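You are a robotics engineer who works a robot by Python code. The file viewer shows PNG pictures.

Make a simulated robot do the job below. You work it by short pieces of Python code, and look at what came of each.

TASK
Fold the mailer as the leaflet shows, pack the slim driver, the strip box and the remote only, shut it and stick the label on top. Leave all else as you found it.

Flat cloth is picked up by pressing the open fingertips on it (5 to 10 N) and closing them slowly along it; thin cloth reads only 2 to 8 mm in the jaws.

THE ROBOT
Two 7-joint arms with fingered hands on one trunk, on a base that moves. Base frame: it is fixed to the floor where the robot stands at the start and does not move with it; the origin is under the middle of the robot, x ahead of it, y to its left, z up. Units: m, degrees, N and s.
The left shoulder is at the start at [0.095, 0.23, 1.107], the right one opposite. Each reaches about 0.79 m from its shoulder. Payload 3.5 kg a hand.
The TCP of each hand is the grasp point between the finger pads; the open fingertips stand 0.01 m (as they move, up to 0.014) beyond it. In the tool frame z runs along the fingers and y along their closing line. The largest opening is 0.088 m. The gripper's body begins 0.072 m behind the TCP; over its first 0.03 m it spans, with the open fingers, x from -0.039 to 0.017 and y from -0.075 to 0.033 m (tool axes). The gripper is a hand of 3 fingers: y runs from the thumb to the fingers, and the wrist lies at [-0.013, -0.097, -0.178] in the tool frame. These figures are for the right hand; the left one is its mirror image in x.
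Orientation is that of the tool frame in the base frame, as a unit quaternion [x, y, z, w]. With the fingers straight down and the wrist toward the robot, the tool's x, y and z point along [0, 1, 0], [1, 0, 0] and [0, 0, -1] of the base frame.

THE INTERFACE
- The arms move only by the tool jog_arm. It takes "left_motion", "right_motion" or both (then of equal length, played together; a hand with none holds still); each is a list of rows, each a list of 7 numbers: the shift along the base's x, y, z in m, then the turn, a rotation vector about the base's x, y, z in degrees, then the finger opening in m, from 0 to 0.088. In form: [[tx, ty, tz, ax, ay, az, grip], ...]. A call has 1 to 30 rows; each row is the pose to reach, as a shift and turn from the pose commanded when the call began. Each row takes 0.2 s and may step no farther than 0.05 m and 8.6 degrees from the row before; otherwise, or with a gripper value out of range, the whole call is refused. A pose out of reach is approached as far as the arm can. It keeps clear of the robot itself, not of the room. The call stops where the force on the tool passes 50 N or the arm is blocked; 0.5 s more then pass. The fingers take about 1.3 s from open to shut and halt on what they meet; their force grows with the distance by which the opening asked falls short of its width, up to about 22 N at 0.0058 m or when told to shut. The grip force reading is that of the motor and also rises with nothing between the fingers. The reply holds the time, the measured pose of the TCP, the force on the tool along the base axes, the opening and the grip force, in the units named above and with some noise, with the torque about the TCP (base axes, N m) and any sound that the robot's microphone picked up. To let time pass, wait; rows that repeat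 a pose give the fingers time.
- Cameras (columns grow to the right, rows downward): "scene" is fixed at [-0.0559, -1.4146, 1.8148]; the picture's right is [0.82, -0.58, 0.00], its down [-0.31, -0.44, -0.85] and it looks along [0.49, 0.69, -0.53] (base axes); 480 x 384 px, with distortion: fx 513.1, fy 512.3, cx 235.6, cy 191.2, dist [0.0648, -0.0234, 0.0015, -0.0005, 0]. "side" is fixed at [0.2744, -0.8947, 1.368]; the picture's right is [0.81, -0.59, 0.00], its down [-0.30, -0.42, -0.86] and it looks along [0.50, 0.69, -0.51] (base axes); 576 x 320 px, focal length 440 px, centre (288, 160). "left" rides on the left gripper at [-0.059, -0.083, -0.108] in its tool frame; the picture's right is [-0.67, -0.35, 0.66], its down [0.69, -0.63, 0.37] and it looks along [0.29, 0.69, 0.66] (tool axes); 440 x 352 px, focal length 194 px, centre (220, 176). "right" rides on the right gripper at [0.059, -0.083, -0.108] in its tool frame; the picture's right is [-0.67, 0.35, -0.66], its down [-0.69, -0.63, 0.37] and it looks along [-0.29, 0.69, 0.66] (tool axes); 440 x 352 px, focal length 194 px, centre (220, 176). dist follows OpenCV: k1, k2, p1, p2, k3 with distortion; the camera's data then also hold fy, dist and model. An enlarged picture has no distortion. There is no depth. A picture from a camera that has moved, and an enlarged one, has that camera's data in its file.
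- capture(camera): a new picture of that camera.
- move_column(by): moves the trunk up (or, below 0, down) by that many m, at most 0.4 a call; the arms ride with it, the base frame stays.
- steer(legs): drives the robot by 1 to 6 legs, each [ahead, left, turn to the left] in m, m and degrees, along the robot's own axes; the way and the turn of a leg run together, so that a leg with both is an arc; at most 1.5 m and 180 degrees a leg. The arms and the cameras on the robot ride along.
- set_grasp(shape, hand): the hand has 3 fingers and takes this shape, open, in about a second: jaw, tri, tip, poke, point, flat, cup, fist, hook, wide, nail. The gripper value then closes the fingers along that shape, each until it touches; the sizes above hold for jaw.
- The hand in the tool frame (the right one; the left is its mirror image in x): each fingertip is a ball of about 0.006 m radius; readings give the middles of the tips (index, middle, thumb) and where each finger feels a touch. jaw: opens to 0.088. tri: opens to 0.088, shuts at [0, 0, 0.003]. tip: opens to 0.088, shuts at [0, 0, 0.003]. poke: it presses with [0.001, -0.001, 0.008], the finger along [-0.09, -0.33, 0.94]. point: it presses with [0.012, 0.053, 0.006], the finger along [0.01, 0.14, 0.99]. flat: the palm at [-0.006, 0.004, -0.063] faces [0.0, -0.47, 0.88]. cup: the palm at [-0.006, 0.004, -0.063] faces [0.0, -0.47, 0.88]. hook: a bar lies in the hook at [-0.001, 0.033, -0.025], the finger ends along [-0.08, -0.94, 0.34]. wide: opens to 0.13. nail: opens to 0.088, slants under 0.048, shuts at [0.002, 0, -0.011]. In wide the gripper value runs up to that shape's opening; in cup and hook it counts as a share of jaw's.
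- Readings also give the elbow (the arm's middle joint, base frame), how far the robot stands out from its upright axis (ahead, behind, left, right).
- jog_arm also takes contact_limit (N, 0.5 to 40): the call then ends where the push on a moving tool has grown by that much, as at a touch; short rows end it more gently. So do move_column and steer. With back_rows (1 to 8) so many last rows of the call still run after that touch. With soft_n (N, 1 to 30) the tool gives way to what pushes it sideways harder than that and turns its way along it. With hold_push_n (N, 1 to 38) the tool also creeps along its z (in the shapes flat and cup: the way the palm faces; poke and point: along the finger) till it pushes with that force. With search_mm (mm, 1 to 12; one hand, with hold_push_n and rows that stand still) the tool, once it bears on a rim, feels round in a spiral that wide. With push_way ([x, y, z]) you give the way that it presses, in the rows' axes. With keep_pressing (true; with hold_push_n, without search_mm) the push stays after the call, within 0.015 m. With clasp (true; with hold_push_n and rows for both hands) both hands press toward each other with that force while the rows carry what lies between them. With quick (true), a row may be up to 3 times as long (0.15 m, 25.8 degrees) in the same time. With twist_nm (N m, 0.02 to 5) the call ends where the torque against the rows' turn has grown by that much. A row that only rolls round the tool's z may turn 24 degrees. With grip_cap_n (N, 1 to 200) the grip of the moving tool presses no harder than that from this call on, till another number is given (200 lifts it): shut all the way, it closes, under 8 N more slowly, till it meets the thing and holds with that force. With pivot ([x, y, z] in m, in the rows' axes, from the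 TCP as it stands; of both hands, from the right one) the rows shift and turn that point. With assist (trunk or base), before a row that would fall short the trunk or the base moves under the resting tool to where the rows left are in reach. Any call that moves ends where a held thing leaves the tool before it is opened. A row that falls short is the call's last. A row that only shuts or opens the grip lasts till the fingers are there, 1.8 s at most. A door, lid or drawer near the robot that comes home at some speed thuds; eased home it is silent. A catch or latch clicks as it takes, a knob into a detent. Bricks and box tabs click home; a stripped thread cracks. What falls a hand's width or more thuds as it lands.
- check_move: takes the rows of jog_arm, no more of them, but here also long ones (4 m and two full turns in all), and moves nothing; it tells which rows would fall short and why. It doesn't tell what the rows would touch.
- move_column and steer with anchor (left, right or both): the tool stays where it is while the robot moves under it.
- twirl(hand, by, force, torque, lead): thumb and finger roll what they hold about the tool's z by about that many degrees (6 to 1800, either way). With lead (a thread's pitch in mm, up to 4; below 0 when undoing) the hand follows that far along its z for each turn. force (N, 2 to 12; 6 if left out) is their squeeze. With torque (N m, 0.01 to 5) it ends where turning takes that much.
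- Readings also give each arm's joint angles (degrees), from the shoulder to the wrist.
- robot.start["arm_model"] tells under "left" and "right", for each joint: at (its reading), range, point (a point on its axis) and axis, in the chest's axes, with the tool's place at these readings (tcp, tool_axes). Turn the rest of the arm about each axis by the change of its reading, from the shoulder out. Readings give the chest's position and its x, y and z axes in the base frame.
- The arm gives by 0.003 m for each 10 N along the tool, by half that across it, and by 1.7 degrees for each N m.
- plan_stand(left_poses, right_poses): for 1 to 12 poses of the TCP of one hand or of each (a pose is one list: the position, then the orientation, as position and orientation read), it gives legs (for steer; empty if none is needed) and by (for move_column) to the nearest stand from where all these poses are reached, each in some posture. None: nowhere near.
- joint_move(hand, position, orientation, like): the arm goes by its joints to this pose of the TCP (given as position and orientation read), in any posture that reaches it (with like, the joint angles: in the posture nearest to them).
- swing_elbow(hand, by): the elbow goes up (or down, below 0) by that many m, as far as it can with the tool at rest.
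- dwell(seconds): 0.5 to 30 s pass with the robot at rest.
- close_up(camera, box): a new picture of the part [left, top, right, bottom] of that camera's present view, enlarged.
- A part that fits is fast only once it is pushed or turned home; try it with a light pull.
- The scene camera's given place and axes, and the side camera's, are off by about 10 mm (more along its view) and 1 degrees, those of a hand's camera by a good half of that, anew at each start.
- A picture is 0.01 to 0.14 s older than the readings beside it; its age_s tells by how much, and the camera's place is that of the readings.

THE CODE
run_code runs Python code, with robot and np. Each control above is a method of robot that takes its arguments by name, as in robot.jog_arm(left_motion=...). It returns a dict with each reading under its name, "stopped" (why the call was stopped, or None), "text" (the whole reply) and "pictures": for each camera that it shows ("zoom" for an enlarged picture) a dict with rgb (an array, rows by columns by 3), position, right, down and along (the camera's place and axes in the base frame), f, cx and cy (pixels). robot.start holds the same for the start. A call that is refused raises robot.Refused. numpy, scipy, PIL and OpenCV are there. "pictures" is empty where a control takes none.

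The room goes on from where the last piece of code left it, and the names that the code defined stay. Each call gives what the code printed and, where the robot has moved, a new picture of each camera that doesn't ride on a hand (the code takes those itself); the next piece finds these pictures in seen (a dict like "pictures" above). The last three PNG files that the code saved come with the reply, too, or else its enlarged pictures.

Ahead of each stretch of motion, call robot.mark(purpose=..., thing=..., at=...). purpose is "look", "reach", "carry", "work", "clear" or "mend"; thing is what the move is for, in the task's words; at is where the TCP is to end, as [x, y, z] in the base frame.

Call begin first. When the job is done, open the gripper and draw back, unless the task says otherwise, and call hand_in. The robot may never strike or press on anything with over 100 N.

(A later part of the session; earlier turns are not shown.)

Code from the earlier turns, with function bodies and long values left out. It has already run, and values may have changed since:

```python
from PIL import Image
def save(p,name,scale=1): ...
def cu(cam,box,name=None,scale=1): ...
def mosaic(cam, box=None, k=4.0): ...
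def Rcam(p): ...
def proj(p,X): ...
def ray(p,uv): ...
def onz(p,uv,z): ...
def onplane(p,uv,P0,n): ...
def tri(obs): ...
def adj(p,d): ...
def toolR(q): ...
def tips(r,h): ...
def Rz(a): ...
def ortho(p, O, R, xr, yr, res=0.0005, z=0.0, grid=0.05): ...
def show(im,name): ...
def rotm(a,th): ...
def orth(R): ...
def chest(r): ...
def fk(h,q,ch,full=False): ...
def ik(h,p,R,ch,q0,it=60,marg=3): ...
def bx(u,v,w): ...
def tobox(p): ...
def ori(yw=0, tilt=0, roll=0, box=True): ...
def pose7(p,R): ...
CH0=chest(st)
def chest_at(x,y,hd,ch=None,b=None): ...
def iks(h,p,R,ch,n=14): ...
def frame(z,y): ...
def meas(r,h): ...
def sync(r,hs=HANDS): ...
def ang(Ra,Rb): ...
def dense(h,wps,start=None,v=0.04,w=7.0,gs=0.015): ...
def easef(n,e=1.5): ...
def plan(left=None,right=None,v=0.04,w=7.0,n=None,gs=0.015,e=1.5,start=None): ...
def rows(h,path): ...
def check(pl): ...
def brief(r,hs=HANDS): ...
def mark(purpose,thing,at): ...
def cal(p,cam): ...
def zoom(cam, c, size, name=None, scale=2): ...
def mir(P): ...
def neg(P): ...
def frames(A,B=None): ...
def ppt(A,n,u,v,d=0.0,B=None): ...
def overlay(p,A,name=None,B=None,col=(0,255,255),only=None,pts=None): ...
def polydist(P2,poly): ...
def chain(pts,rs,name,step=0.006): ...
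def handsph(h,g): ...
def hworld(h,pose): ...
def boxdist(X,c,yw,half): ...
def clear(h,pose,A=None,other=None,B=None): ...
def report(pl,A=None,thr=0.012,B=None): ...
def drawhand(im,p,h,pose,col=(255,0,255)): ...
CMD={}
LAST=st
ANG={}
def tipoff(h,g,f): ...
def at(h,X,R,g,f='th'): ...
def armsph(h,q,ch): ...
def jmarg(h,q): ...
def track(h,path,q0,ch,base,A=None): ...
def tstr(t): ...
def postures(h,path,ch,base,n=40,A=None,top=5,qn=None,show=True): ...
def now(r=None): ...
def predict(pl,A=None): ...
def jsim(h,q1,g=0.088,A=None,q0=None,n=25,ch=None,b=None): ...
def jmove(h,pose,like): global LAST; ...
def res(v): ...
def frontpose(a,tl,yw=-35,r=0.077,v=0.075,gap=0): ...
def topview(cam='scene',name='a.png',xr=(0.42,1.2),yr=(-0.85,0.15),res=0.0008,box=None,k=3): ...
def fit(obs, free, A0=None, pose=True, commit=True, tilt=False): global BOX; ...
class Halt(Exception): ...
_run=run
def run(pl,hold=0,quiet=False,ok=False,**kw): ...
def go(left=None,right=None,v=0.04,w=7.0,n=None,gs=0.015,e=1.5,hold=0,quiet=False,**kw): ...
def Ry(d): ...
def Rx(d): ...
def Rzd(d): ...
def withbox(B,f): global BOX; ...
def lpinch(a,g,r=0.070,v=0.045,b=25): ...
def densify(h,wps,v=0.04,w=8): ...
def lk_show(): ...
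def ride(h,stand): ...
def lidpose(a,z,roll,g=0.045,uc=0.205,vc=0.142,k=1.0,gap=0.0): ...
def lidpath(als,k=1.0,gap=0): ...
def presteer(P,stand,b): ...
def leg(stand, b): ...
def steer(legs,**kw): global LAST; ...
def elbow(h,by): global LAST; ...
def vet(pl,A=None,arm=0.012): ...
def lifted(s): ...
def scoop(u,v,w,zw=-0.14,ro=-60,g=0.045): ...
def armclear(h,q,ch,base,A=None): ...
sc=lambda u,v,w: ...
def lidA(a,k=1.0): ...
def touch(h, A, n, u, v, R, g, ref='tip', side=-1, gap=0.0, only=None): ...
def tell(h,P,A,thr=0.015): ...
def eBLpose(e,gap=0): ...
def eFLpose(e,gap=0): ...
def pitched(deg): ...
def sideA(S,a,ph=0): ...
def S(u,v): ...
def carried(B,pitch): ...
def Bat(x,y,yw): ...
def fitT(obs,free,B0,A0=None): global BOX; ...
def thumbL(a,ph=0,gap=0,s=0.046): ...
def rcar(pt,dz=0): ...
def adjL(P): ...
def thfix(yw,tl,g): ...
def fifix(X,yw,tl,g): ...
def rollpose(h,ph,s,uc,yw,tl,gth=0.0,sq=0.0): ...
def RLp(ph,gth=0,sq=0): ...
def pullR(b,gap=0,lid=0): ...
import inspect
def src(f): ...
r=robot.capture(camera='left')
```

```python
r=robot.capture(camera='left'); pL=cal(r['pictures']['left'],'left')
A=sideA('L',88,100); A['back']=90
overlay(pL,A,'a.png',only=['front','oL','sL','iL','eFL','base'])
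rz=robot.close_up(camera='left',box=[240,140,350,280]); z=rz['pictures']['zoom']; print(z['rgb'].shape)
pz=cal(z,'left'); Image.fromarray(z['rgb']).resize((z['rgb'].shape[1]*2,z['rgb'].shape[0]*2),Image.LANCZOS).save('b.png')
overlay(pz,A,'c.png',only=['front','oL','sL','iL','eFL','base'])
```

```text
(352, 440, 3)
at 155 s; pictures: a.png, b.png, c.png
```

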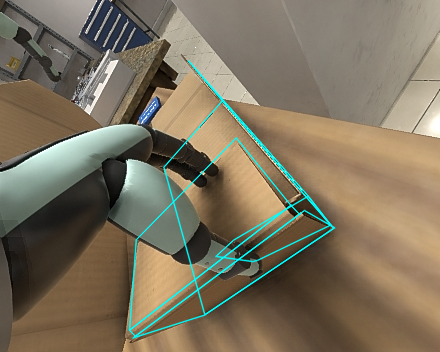

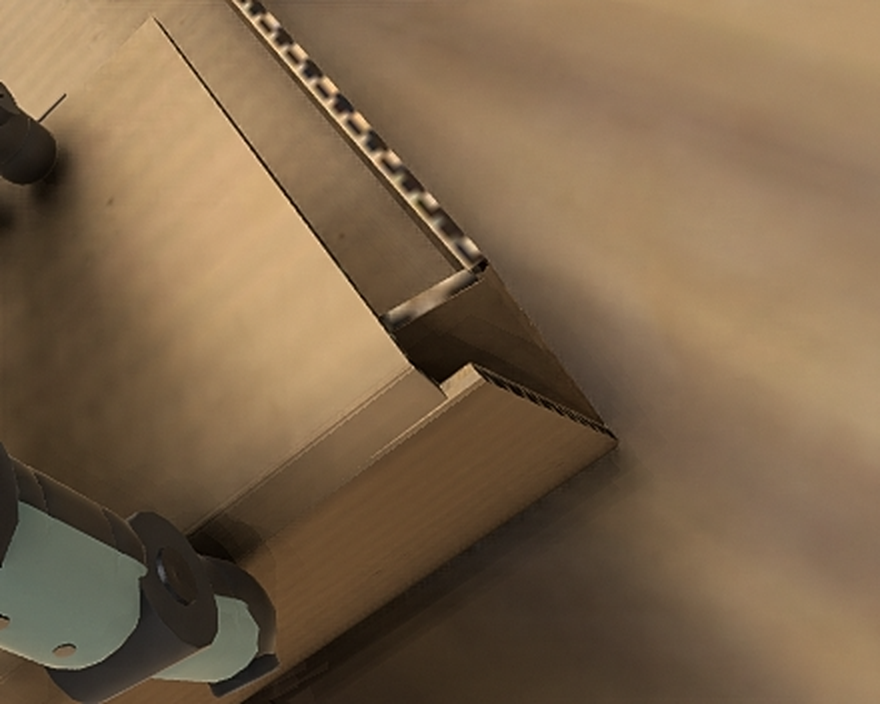

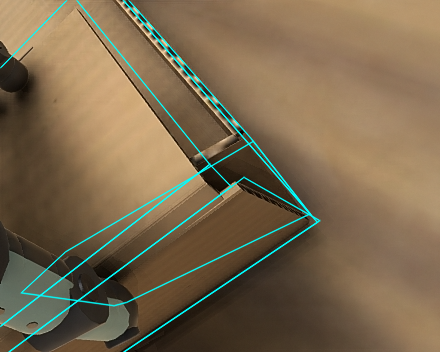

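```python
ANG['back']=90; ANG['front']=84
W=[RLp(ph,gth=-0.001) for ph in (107,118,130,140)]
pl=plan(left=W,v=0.006,gs=0.006)
print(len(pl['left']))
print(check(pl)[:200])
mark('work','inner side wall (left)',W[-1][0])
r=run(pl,contact_limit=12)
r2=robot.capture(camera='left'); Image.fromarray(r2['pictures']['left']['rgb']).resize((880,704),Image.LANCZOS).save('a.png')
r2=robot.capture(camera='right'); Image.fromarray(r2['pictures']['right']['rgb']).resize((880,704),Image.LANCZOS).save('b.png')
```

```text
8
every row is in reach
left fingertips at the last pose, as now bent (base frame): [[0.615, -0.277, 0.83], [0.63, -0.28, 0.829], [0.633, -0.195, 0.83]]
t=158.6 stopped=None
 L box=[-0.0506  0.1134  0.0517] err=[-2.6 -0.5 -1.1] ang=0.4 F=[ 0.5 -1.3  1.5] M=[-0.03, -0.04, -0.01] w=0.0533 gf=0.0 q=[123, 34, -129, 88, -6, 21, 104]
 R box=[ 0.067  -0.1628  0.2137] err=[-1.1 -1.3  1.8] ang=0.2 F=[-0.2  0.4  0.3] M=[-0.01, -0.01, -0.02] w=0.0386 gf=0.0 q=[96, 74, -78, 84, 94, -36, 27]
 | left_touch: [[-0.0055, 0.0298, 0.0066], [0.0091, 0.0303, 0.0065], -] | left joints allow a turn about the tool's z of: [80.0, -60.0] | stops so far: 1
at 159 s; pictures: scene, side, a.png, b.png
```

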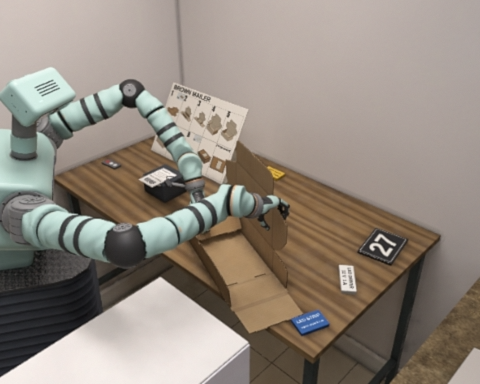

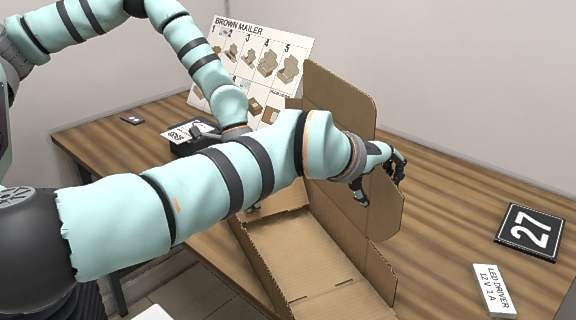

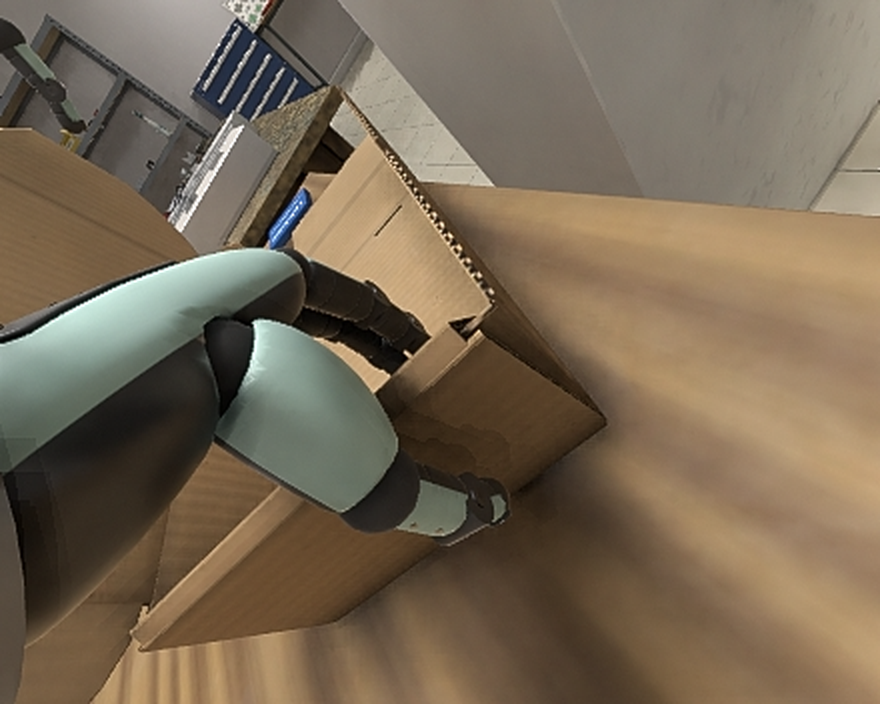

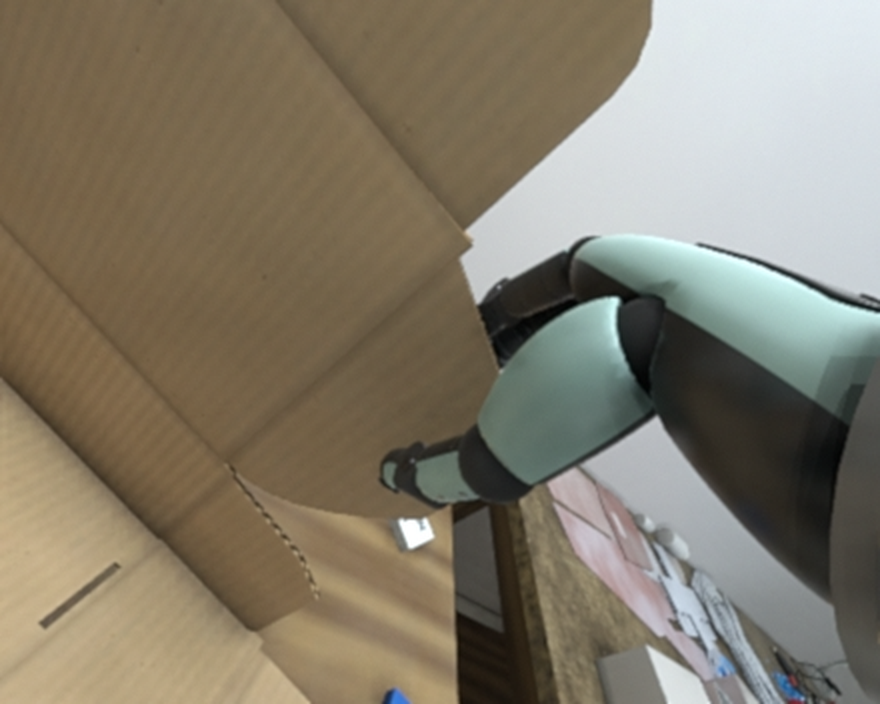

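```python
A=sideA('L',90,140)
pS=cal(robot.capture(camera='side')['pictures']['side'],'side')
rz=robot.close_up(camera='side',box=[200,160,400,320]); pz=cal(rz['pictures']['zoom'],'side')
Image.fromarray(pz['rgb']).resize((pz['rgb'].shape[1]*2,pz['rgb'].shape[0]*2),Image.LANCZOS).save('a.png')
def big(p,k=2):
    q=dict(p); q['rgb']=np.array(Image.fromarray(p['rgb']).resize((p['rgb'].shape[1]*k,p['rgb'].shape[0]*k),Image.LANCZOS)); q['f']=p['f']*k; q['cx']=p['cx']*k+(k-1)/2; q['cy']=p['cy']*k+(k-1)/2
    if 'fy' in q and q['fy']: q['fy']=p['fy']*k
    return q
overlay(big(pz),A,'b.png')
pL=cal(robot.capture(camera='left')['pictures']['left'],'left')
overlay(big(pL),A,'c.png',only=['front','oL','sL','iL','eFL','base'])
```

```text
at 159 s; pictures: a.png, b.png, c.png
```

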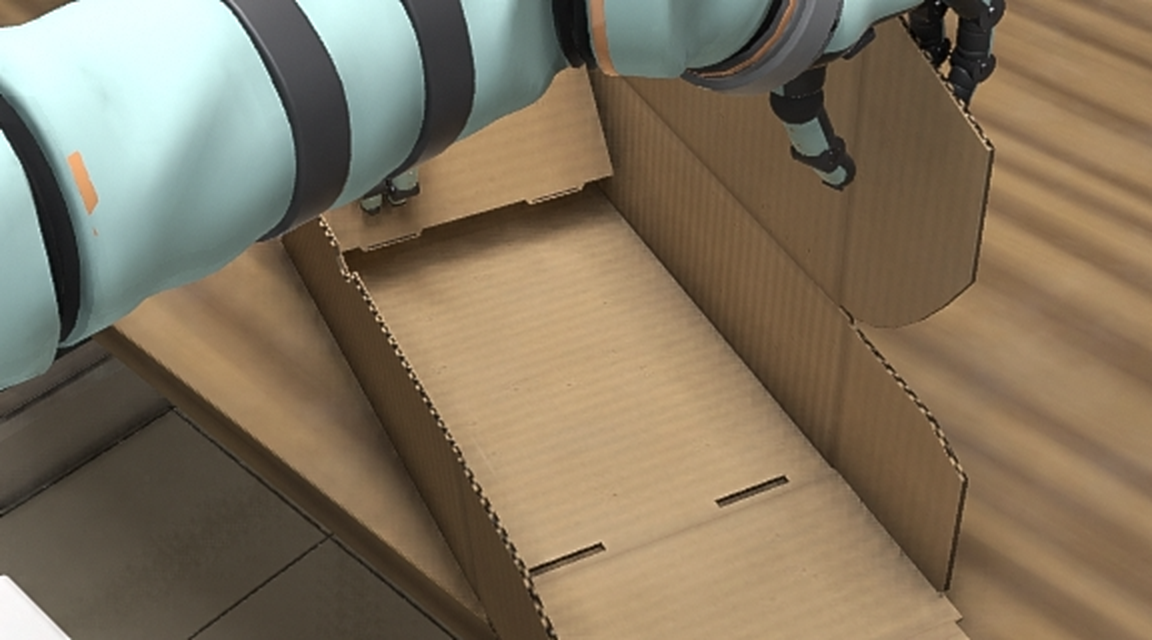

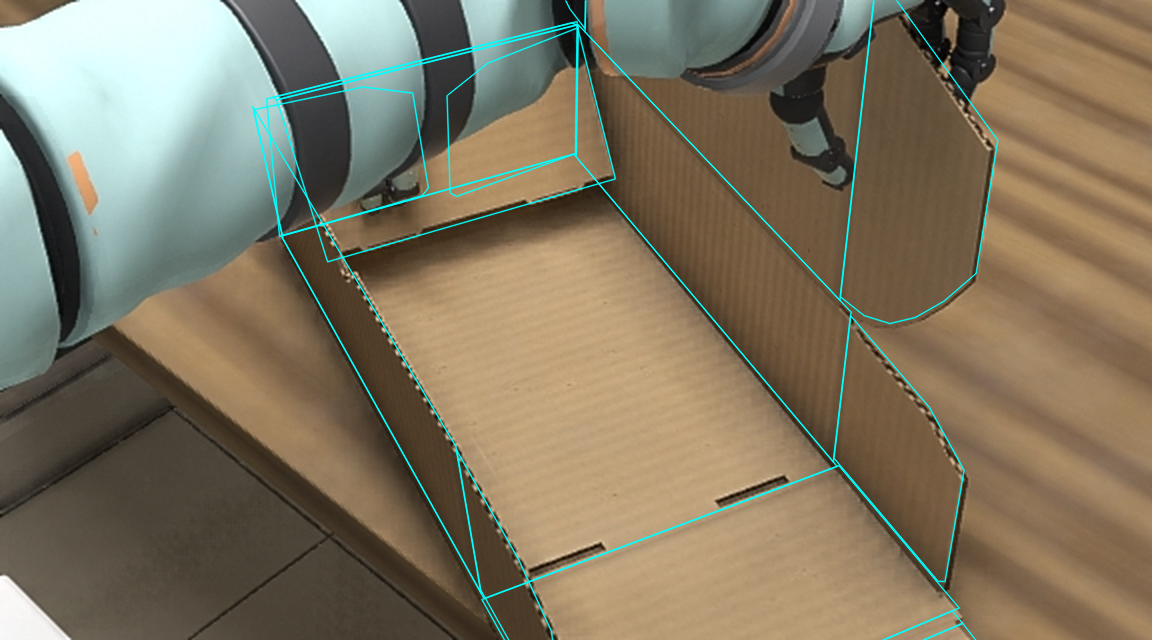

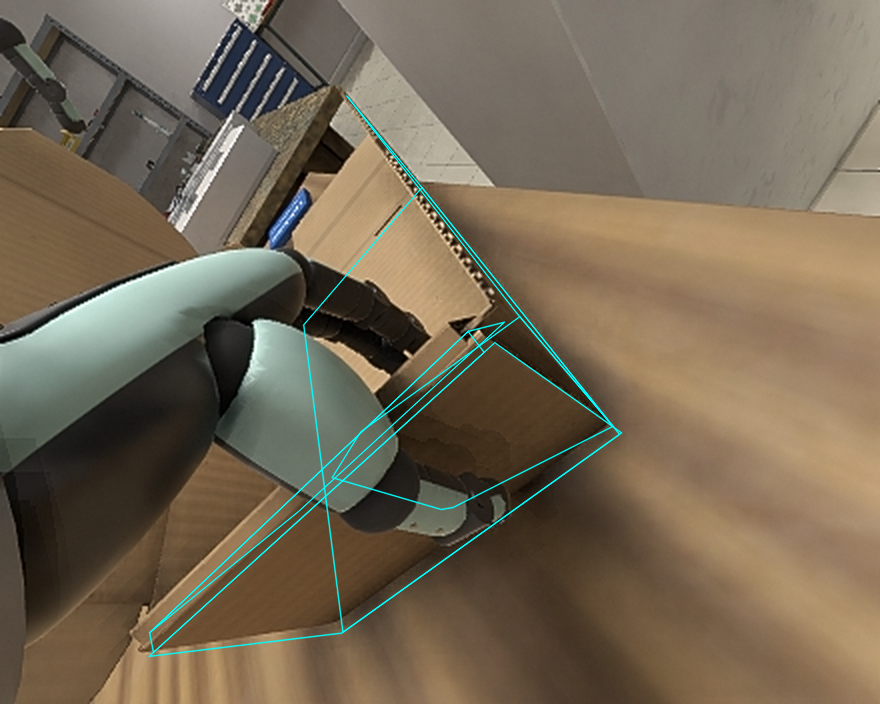

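```python
W=[RLp(ph,gth=-0.001) for ph in (150,160,170)]+[RLp(180,sq=0.005)]
pl=plan(left=W,v=0.005,gs=0.007)
print(len(pl['left']),[round(w[2],4) for w in W])
mark('work','inner side wall (left)',W[-1][0])
r=run(pl,hold=2,contact_limit=14)
print(r['text'][-900:])
rz=robot.close_up(camera='side',box=[200,160,400,320]); pz=cal(rz['pictures']['zoom'],'side')
Image.fromarray(big(pz)['rgb']).save('a.png')
pL=cal(robot.capture(camera='left')['pictures']['left'],'left'); Image.fromarray(big(pL)['rgb']).save('b.png')
```

```text
8 [np.float64(0.045), np.float64(0.032), np.float64(0.0185), np.float64(0.0045)]
t=161.1 stopped=None
 L box=[-0.0501  0.1301  0.0363] err=[-2.5  1.2 -0.2] ang=0.4 F=[ 0.1  0.7 -1.1] M=[0.0, -0.02, -0.02] w=0.0155 gf=18.9 q=[121, 36, -129, 89, -7, 20, 102]
 R box=[ 0.067  -0.1628  0.2138] err=[-1.1 -1.3  1.9] ang=0.3 F=[-0.6  1.3  0.8] M=[-0.02, 0.01, 0.0] w=0.0386 gf=0.0 q=[96, 74, -78, 84, 94, -36, 27]
 | left_mean force: [-0.08, 0.31, 0.08] | left_touch: [[-0.0047, 0.0083, 0.003], [0.0101, 0.0095, 0.0021], [-0.0012, -0.0015, -0.0006]] | right_mean force: [0.14, 0.09, -0.31] | left joints allow a turn about the tool's z of: [90.0, -70.0] | stops so far: 1
ft_joint angles: [120.6, 36.0, -129.3, 89.0, -6.7, 19.5, 101.7]
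left_elbow: [0.5759, 0.0724, 1.189]
right_position: [0.6911, -0.532, 0.9938]
right_orientation: [0.688, 0.704, 0.126, 0.122]
right_force: [-0.6, 1.3, 0.8]
right_mean force: [0.14, 0.09, -0.31]
right_moment: [-0.02, 0.01, 0.0]
right_width: 0.0386
right_gripper_force: 0.0
right_shape: jaw
right_fingertips: [[0.0055, 0.0256, 0.0035], [-0.0106, 0.0265, 0.0032], [-0.0001, -0.027, 0.0027]]
right_joint angles: [95.6, 73.6, -78.4, 83.9, 94.3, -35.9, 27.1]
right_elbow: [0.2503, -0.5687, 1.1441]
left joints allow a turn about the tool's z of: [90.0, -70.0]
trunk travel left (down, up): [-0.165, 0.29]
robot x, y, heading: [0.1209, -0.0389, -20.5]
stands out: [0.751, 0.261, 0.333, 0.523]
chest position: [0.1622, -0.0559, 1.0835]
chest axes: [[0.9131, -0.3407, -0.2239], [0.3498, 0.9368, 0.0009], [0.2094, -0.0792, 0.9746]]
stops so far: 1
at 161 s; pictures: scene, side, a.png, b.png
```

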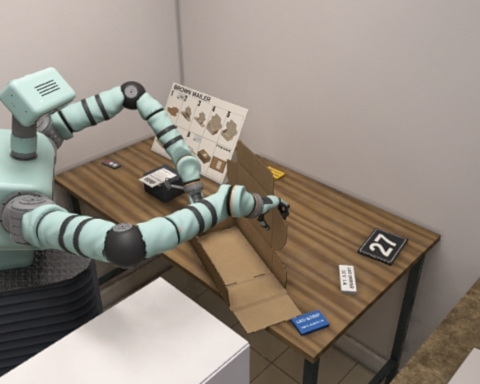

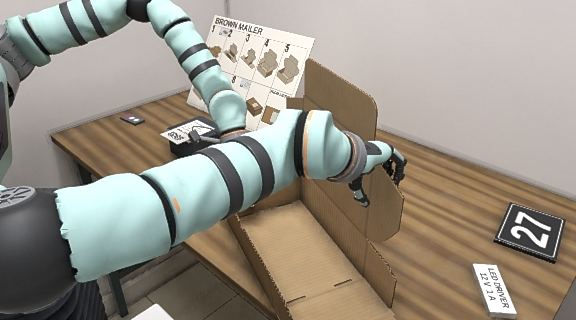

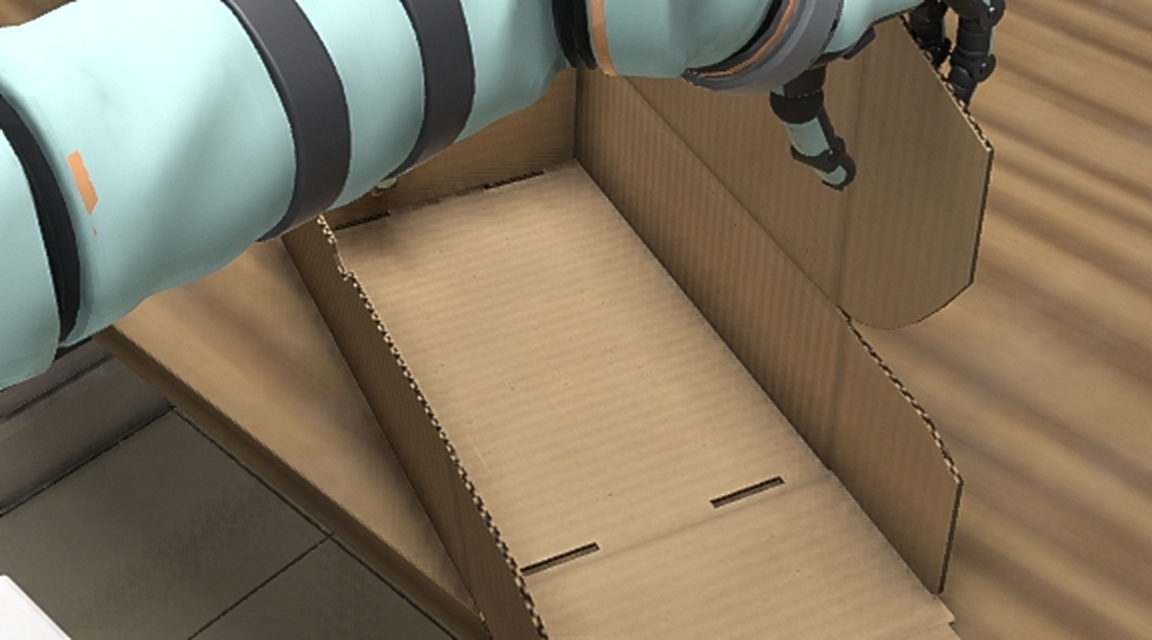

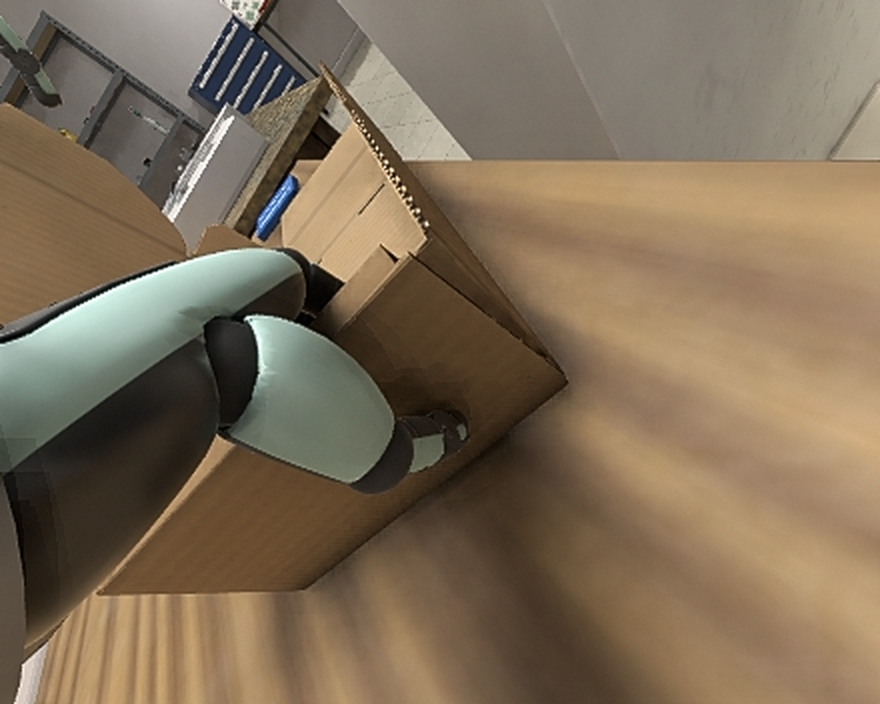

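```python
print(r['text'][:900]); print([k for k in r.keys()])
rz=robot.close_up(camera='side',box=[245,180,325,230]); pz=cal(rz['pictures']['zoom'],'side')
Image.fromarray(big(pz)['rgb']).save('a.png')
rz=robot.close_up(camera='scene',box=[180,195,260,260]); pz2=cal(rz['pictures']['zoom'],'scene')
Image.fromarray(big(pz2)['rgb']).save('b.png')
```

```text
time_s: 161.1
left_position: [0.6294, -0.2227, 0.8163]
left_orientation: [0.997, -0.073, -0.003, 0.001]
left_force: [0.1, 0.7, -1.1]
left_mean force: [-0.08, 0.31, 0.08]
left_moment: [0.0, -0.02, -0.02]
left_width: 0.0155
left_gripper_force: 18.9
left_shape: jaw
left_fingertips: [[-0.0044, 0.0105, 0.0035], [0.0081, 0.0125, 0.0026], [-0.0012, -0.0058, 0.0006]]
left_touch: [[-0.0047, 0.0083, 0.003], [0.0101, 0.0095, 0.0021], [-0.0012, -0.0015, -0.0006]]
left_joint angles: [120.6, 36.0, -129.3, 89.0, -6.7, 19.5, 101.7]
left_elbow: [0.5759, 0.0724, 1.189]
right_position: [0.6911, -0.532, 0.9938]
right_orientation: [0.688, 0.704, 0.126, 0.122]
right_force: [-0.6, 1.3, 0.8]
right_mean force: [0.14, 0.09, -0.31]
right_moment: [-0.02, 0.01, 0.0]
right_width: 0.0386
right_gripper_force: 0.0
right_shape: jaw
right_fingertips: [[0.0055, 0.0256, 0.0035], [-0.0106, 0.0265, 0.0032], [-0.0001, -0.027, 
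['stopped', 'text', 'time_s', 'left_position', 'left_orientation', 'left_force', 'left_mean force', 'left_moment', 'left_width', 'left_gripper_force', 'left_shape', 'left_fingertips', 'left_touch', 'left_joint angles', 'left_elbow', 'right_position', 'right_orientation', 'right_force', 'right_mean force', 'right_moment', 'right_width', 'right_gripper_force', 'right_shape', 'right_fingertips', 'right_joint angles', 'right_elbow', "left joints allow a turn about the tool's z of", 'trunk travel left (down, up)', 'robot x, y, heading', 'stands out', 'chest position', 'chest axes', 'stops so far', 'pictures']
at 161 s; pictures: a.png, b.png
```

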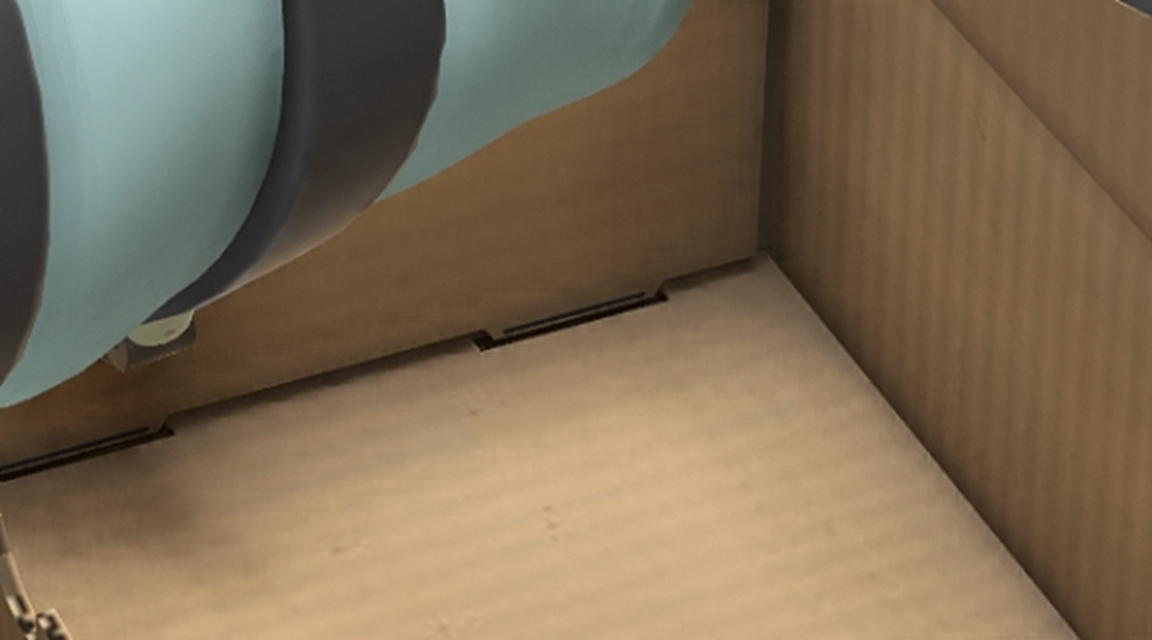

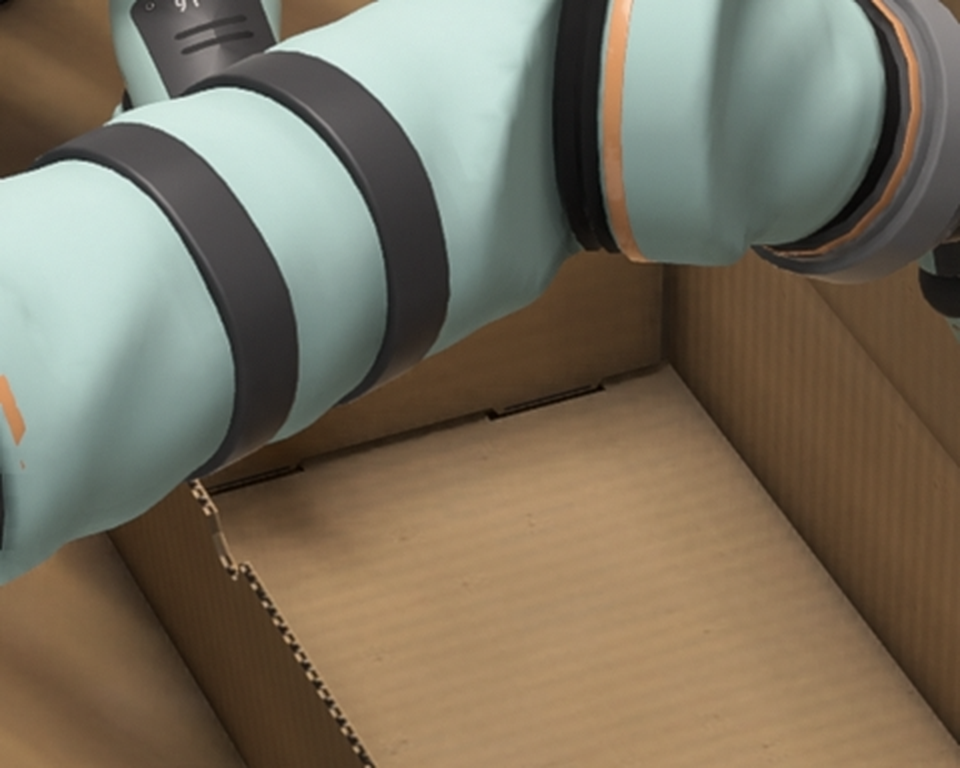

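```python
import linecache
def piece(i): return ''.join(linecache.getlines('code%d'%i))
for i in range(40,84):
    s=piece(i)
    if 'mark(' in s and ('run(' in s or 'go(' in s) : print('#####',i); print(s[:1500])
```

```text
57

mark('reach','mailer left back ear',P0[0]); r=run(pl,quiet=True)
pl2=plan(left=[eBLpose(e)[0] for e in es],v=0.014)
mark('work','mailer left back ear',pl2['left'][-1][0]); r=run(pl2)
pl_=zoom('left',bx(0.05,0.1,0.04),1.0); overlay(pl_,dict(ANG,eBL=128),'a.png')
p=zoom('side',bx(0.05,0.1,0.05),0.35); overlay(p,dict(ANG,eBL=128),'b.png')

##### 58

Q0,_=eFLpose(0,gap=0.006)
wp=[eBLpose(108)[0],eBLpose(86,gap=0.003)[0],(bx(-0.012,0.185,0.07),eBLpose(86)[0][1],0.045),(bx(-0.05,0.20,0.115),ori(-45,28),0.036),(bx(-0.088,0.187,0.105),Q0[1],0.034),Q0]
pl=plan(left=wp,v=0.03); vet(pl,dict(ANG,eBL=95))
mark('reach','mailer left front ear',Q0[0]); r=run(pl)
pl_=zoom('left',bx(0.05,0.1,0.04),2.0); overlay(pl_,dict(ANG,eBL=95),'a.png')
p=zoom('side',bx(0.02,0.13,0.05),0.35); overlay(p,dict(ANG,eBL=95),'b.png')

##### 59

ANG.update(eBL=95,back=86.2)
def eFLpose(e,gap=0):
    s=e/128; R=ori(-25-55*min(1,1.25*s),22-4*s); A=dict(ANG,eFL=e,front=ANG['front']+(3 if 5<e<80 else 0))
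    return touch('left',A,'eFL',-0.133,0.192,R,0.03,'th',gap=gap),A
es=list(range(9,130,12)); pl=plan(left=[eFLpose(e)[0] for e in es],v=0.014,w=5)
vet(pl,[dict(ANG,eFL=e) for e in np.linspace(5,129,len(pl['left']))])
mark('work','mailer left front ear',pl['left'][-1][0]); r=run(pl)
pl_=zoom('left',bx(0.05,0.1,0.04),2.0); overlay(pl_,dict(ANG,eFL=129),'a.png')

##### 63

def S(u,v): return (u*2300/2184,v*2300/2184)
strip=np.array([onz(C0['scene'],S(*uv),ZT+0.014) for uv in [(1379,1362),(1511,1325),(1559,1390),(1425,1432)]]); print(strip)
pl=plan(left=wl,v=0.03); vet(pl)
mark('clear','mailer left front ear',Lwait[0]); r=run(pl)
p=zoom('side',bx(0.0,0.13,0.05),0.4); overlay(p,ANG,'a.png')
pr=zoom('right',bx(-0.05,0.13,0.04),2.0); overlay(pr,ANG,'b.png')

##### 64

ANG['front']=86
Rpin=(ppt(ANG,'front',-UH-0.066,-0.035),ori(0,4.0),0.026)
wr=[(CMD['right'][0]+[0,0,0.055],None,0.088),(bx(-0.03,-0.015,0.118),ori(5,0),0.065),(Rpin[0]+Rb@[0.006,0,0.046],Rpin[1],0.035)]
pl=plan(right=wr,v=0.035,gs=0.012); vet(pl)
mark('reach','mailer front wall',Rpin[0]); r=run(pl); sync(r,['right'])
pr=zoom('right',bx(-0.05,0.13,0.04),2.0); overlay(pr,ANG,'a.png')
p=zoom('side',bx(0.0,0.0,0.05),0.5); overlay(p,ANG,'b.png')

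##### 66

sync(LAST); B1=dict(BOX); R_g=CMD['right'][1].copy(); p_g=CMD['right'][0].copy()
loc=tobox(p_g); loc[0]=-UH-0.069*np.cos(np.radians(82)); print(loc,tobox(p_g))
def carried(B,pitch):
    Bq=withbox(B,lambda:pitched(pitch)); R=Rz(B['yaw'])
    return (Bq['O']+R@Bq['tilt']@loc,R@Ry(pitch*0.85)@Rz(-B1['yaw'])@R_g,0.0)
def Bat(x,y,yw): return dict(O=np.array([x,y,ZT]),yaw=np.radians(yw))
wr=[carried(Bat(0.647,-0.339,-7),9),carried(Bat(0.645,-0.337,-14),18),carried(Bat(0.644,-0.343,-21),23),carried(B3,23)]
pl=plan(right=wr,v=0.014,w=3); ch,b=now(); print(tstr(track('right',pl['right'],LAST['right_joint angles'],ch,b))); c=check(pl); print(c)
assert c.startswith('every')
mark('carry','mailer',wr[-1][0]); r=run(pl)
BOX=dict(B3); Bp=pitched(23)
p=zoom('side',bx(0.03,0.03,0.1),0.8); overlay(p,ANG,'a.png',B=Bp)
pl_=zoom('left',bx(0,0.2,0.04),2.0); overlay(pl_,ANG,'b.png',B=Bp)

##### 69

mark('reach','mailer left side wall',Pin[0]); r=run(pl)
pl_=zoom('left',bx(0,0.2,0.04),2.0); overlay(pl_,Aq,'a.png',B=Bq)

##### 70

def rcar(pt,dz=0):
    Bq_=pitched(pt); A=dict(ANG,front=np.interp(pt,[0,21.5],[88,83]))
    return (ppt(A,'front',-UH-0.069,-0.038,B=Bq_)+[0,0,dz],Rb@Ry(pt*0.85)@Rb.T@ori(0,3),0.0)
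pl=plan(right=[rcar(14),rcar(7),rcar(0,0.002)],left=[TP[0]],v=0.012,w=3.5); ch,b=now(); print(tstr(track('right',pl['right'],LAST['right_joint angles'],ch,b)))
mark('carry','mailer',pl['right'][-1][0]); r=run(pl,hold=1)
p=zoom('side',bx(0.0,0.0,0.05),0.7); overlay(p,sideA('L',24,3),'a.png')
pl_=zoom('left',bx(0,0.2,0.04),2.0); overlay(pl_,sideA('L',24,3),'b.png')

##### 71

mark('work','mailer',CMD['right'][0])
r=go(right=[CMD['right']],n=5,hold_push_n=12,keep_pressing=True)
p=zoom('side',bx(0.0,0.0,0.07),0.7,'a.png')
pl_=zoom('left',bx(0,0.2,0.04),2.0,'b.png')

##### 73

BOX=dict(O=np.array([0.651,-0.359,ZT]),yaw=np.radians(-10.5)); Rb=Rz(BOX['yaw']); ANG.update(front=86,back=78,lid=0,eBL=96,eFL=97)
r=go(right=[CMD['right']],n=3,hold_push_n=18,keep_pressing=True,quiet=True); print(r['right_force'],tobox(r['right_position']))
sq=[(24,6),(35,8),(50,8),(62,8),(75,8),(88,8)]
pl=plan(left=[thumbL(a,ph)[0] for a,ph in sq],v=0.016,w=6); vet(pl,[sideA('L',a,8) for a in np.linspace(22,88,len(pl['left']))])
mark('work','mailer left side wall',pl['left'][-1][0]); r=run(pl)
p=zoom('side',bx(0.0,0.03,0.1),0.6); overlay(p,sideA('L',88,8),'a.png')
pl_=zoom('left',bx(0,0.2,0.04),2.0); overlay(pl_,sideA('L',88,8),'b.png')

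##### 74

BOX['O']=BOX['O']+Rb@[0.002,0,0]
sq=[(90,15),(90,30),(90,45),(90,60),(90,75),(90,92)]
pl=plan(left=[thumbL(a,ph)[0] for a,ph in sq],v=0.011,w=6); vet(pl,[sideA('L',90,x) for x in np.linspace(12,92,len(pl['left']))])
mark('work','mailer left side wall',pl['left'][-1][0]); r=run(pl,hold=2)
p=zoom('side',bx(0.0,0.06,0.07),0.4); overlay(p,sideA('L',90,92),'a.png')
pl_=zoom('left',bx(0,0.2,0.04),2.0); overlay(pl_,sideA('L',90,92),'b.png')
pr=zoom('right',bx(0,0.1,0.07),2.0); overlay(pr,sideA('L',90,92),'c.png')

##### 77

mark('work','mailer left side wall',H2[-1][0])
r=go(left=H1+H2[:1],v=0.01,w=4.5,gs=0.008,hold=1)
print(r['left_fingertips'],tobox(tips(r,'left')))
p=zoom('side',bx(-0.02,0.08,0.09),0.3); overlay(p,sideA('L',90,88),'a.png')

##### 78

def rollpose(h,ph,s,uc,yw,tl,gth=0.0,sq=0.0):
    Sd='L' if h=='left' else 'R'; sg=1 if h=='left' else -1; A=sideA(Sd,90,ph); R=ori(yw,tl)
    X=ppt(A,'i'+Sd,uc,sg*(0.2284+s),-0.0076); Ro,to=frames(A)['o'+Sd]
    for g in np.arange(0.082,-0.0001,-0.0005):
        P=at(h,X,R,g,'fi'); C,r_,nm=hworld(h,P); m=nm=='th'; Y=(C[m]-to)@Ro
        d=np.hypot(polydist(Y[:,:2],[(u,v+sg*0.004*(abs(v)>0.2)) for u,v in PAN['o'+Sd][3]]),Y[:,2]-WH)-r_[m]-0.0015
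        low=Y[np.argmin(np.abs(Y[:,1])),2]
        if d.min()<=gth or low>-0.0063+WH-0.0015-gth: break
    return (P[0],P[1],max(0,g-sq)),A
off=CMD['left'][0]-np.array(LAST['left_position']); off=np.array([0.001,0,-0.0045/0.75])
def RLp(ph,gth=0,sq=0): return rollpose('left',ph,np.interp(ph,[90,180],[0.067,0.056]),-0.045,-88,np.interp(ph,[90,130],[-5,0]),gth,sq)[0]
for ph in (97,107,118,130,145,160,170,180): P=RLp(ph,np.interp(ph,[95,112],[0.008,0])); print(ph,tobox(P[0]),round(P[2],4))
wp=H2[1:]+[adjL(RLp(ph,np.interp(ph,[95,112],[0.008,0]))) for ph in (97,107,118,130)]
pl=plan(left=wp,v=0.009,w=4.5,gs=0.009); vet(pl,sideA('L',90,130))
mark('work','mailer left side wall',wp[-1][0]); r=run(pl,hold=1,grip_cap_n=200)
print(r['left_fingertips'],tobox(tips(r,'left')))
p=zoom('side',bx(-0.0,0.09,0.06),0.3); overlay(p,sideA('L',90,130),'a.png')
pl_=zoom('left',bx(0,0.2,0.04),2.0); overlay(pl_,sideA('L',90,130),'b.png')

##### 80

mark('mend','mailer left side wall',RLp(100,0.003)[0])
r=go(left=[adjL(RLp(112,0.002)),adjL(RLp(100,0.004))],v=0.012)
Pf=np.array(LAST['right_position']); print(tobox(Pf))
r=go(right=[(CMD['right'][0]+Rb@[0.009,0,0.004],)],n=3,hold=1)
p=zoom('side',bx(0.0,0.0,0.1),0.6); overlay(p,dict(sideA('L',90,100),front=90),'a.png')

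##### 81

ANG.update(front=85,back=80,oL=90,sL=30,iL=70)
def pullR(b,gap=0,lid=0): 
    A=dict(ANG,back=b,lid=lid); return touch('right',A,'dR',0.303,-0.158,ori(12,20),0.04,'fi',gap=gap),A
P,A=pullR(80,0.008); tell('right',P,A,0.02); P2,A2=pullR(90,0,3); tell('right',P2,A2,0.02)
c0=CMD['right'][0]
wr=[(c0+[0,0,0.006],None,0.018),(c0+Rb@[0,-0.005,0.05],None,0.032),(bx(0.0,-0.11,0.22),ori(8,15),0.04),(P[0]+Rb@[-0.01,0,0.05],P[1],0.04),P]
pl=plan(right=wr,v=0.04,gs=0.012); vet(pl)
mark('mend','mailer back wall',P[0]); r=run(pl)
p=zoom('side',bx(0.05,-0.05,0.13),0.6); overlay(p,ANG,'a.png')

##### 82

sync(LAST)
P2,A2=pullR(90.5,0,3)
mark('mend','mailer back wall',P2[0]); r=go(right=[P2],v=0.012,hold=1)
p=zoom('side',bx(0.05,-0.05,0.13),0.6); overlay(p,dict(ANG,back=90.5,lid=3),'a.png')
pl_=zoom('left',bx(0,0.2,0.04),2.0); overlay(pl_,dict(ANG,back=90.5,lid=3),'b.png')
at 161 s; pictures: none, as the robot has not moved
```

```python
ANG.update(front=86,back=88,oL=90,sL=90,iL=90,eBL=90,eFL=90,lid=0,dL=0)
def eBRpose(e,gap=0):
    s=e/128; R=frame([-0.12+0.2*s,0.68-0.05*s,-0.73],[1,0,0]); A=dict(ANG,eBR=e,back=ANG['back']+(1 if 5<e<80 else 0))
    return touch('right',A,'eBR',0.125,-0.192,R,0.05,'fi',gap=gap),A
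def eFRpose(e,gap=0):
    s=e/128; R=ori(25+55*min(1,1.25*s),22-4*s); A=dict(ANG,eFR=e,front=ANG['front']+(2 if 5<e<80 else 0))
    return touch('right',A,'eFR',-0.133,-0.192,R,0.03,'th',gap=gap),A
def thumbR(a,ph=0,gap=0,s=0.046,y0=16,t0=52):
    yw=np.interp(a,[0,20,35,55,90],[y0,y0,y0+6,max(45,y0+10),75]); tl=np.interp(a,[20,55,90],[t0,min(t0,45),30])-12*ph/90; g=np.interp(a,[0,20,55,90],[0.03,0.04,0.046,0.05])
    A=sideA('R',a,ph); return touch('right',A,'iR',-0.064+0.014*ph/90,-0.2284-s,ori(yw,tl),g,'th',gap=gap),A
def RRp(ph,gth=0,sq=0): return rollpose('right',ph,np.interp(ph,[90,180],[0.067,0.056]),-0.045,88,np.interp(ph,[90,130],[-5,0]),gth,sq)[0]
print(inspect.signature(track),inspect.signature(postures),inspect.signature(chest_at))
def rpathR(y0,t0):
    W=[eBRpose(e)[0] for e in (0,45,90,128)]+[(bx(-0.05,-0.20,0.115),ori(45,28),0.036)]+[eFRpose(e)[0] for e in (0,45,90,128)]
    W+=[(bx(-0.1,-0.24,0.08),ori(y0+15,35),0.03)]+[thumbR(a,ph,y0=y0,t0=t0)[0] for a,ph in [(0,0),(20,4),(40,6),(60,8),(90,8),(90,50),(90,92)]]+[RRp(ph) for ph in (100,130,180)]
    return W
ch,b=now()
for (x,y,yw) in [(0.68,-0.21,-30),(0.66,-0.19,-25),(0.70,-0.20,-40),(0.70,-0.18,-50)]:
    for y0,t0 in [(16,52),(30,45),(45,40)]:
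        def f():
            W=rpathR(y0,t0); P=thumbR(0,0,y0=y0,t0=t0)[0]
            path=densify('right',[tuple(CMD['right'])]+W,0.06,15)
            t=track('right',path,LAST['right_joint angles'],ch,b,dict(ANG))
            c=clear('right',P,dict(ANG),CMD['left'])
            return tstr(t),round(c['table'][0]*1000)
        print((x,y,yw),(y0,t0),withbox(Bat(x,y,yw),f))
```

```text
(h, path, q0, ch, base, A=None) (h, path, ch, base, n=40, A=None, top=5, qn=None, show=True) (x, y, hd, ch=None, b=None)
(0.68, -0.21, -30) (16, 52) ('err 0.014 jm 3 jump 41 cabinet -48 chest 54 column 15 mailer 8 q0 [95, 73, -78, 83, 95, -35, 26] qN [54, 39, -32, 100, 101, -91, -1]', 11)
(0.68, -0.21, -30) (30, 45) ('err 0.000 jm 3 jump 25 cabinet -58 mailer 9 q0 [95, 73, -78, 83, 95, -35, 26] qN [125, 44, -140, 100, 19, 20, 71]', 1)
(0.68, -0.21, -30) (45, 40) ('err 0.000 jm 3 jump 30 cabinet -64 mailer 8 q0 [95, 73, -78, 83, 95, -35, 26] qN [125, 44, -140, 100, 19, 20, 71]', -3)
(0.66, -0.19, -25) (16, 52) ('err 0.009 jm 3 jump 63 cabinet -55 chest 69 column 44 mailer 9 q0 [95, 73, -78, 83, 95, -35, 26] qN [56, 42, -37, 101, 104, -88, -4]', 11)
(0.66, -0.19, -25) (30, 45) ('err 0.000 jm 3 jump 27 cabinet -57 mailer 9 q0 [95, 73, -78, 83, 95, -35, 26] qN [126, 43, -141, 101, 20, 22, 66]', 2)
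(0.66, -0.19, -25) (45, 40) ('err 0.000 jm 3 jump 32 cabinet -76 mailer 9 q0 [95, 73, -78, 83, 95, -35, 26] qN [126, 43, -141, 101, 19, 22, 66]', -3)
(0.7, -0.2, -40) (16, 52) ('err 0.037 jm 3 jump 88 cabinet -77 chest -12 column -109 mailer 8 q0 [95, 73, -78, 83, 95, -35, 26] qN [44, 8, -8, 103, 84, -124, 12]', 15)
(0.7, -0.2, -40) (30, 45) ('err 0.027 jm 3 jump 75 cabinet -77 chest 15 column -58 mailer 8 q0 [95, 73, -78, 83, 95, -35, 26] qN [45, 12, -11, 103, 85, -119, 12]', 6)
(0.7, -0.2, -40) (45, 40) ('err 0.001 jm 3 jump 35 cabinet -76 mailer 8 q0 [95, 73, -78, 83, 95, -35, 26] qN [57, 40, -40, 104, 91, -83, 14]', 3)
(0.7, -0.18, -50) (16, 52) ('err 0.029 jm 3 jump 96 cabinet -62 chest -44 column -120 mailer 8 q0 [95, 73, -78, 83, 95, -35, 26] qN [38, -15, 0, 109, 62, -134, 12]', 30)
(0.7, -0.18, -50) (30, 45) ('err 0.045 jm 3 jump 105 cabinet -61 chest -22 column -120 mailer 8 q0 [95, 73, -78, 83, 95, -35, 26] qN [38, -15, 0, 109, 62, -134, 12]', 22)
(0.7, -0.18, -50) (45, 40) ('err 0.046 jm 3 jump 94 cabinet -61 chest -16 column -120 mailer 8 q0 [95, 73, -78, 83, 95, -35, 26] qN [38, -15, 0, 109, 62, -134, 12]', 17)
at 161 s; pictures: none, as the robot has not moved
```

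```python
ch,b=now(); print(ch[0],b, LAST['trunk travel left (down, up)'], CH0[0])
def stand_ch(x,y,hd,dz=0):
    c=chest_at(x,y,hd,ch,b); return (c[0]+[0,0,dz],c[1])
import itertools,time
t0_=time.time()
for (bxx,byy,yw) in [(0.68,-0.21,-30),(0.66,-0.18,-35)]:
  for st_ in [(0.0,0.0,-20),(-0.03,-0.05,-10),(0.02,0.08,-30),(0.05,-0.03,-20)]:
    for dz in (0.0,0.12):
        c2=stand_ch(*st_,dz)
        def f():
            W=[thumbR(a,ph,y0=25,t0=47)[0] for a,ph in [(0,0),(20,4),(40,6),(60,8),(90,8),(90,50),(90,92)]]+[RRp(ph) for ph in (100,130,180)]
            path=densify('right',W,0.08,18)
            o=postures('right',path,c2,np.array(st_),n=12,A=None,show=False)
            return ('%.0f '%o[0]['score']+tstr(o[0])+' el %s'%fk('right',o[0]['Q'][0],c2,True)[2][3].round(2)) if o else None
        print((bxx,byy,yw),st_,dz,withbox(Bat(bxx,byy,yw),f))
print(time.time()-t0_)
```

```text
[ 0.1622 -0.0559  1.0835] [  0.1209  -0.0389 -20.5   ] [-0.165, 0.29] [ 0.0397 -0.0014  1.0837]
(0.68, -0.21, -30) (0.0, 0.0, -20) 0.0 23 err 0.000 jm 9 jump 8 cabinet 24 chest 70 column 35 q0 [18, 10, 5, 99, -143, 27, 139] qN [71, 28, -32, 57, -129, 90, 102] el [ 0.04 -0.32  0.78]
(0.68, -0.21, -30) (0.0, 0.0, -20) 0.12 35 err 0.000 jm 35 jump 21 cabinet 24 q0 [25, 31, -30, 73, 62, 18, -35] qN [67, 17, -27, 37, 95, -79, -47] el [ 0.04 -0.41  0.94]
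(0.68, -0.21, -30) (-0.03, -0.05, -10) 0.0 -22 err 0.003 jm 3 jump 17 cabinet 8 chest 36 column -25 q0 [12, 4, 11, 105, -154, 28, 145] qN [64, 34, -26, 67, -133, 90, 111] el [ 0.03 -0.33  0.78]
(0.68, -0.21, -30) (-0.03, -0.05, -10) 0.12 30 err 0.000 jm 28 jump 17 cabinet 24 chest 62 column 48 q0 [14, 21, -11, 80, 57, 10, -40] qN [57, 21, -15, 51, 84, -83, -36] el [ 0.03 -0.4   0.91]
(0.68, -0.21, -30) (0.02, 0.08, -30) 0.0 26 err 0.000 jm 17 jump 10 cabinet 24 q0 [30, 26, -11, 83, 72, -16, -35] qN [88, 15, -32, 19, 110, -92, -50] el [ 0.03 -0.33  0.82]
(0.68, -0.21, -30) (0.02, 0.08, -30) 0.12 -80 err 0.032 jm 3 jump 20 cabinet 24 chest 57 column 44 q0 [37, -2, 32, 54, 100, -47, -96] qN [82, 7, 4, 5, 70, -79, -69] el [ 0.11 -0.23  0.93]
(0.68, -0.21, -30) (0.05, -0.03, -20) 0.0 -14 err 0.000 jm 22 jump 13 cabinet -56 q0 [8, 22, -8, 110, 17, -20, 14] qN [71, 42, -52, 80, 110, -74, -15] el [ 0.02 -0.39  0.79]
(0.68, -0.21, -30) (0.05, -0.03, -20) 0.12 7 err 0.000 jm 27 jump 13 cabinet -12 q0 [22, 41, -45, 86, -78, -34, 140] qN [94, 36, -115, 66, -29, 30, 96] el [ 0.06 -0.48  0.96]
(0.66, -0.18, -35) (0.0, 0.0, -20) 0.0 -22 err 0.000 jm 10 jump 12 cabinet -32 q0 [49, 61, -76, 112, -26, -69, 134] qN [118, 36, -134, 75, -1, 30, 92] el [ 0.08 -0.52  0.96]
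(0.66, -0.18, -35) (0.0, 0.0, -20) 0.12 24 err 0.000 jm 22 jump 10 cabinet 24 q0 [32, 43, -61, 86, -57, -52, 138] qN [96, 31, -120, 61, -20, 28, 97] el [ 0.05 -0.46  0.98]
(0.66, -0.18, -35) (-0.03, -0.05, -10) 0.0 21 err 0.000 jm 17 jump 11 cabinet 19 chest 50 column 8 q0 [4, 2, 0, 115, 4, -25, 11] qN [58, 30, -23, 81, 91, -93, 0] el [-0.01 -0.31  0.77]
(0.66, -0.18, -35) (-0.03, -0.05, -10) 0.12 13 err 0.000 jm 20 jump 10 cabinet 46 chest 38 column 8 q0 [5, 1, 0, 90, 20, 3, -20] qN [51, 24, -25, 68, 81, -77, -19] el [-0.01 -0.3   0.89]
(0.66, -0.18, -35) (0.02, 0.08, -30) 0.0 48 err 0.000 jm 34 jump 20 cabinet 51 q0 [21, 25, -15, 99, 15, -17, 19] qN [84, 32, -63, 58, 123, -71, -31] el [-0.02 -0.31  0.8 ]
(0.66, -0.18, -35) (0.02, 0.08, -30) 0.12 43 err 0.000 jm 35 jump 19 cabinet 73 q0 [49, 44, -79, 74, 93, 50, -49] qN [77, 20, -66, 37, 125, -63, -51] el [ 0.06 -0.4   1.01]
(0.66, -0.18, -35) (0.05, -0.03, -20) 0.0 3 err 0.000 jm 11 jump 11 cabinet 41 chest 40 column -12 q0 [-2, 1, -4, 119, 23, -25, -10] qN [53, 21, -20, 92, 90, -105, 4] el [-0.01 -0.27  0.78]
(0.66, -0.18, -35) (0.05, -0.03, -20) 0.12 7 err 0.000 jm 20 jump 12 cabinet -4 q0 [44, 49, -89, 96, -38, -80, 152] qN [99, 36, -121, 80, -27, 13, 113] el [ 0.14 -0.51  1.02]
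11.727070808410645
at 161 s; pictures: none, as the robot has not moved
```

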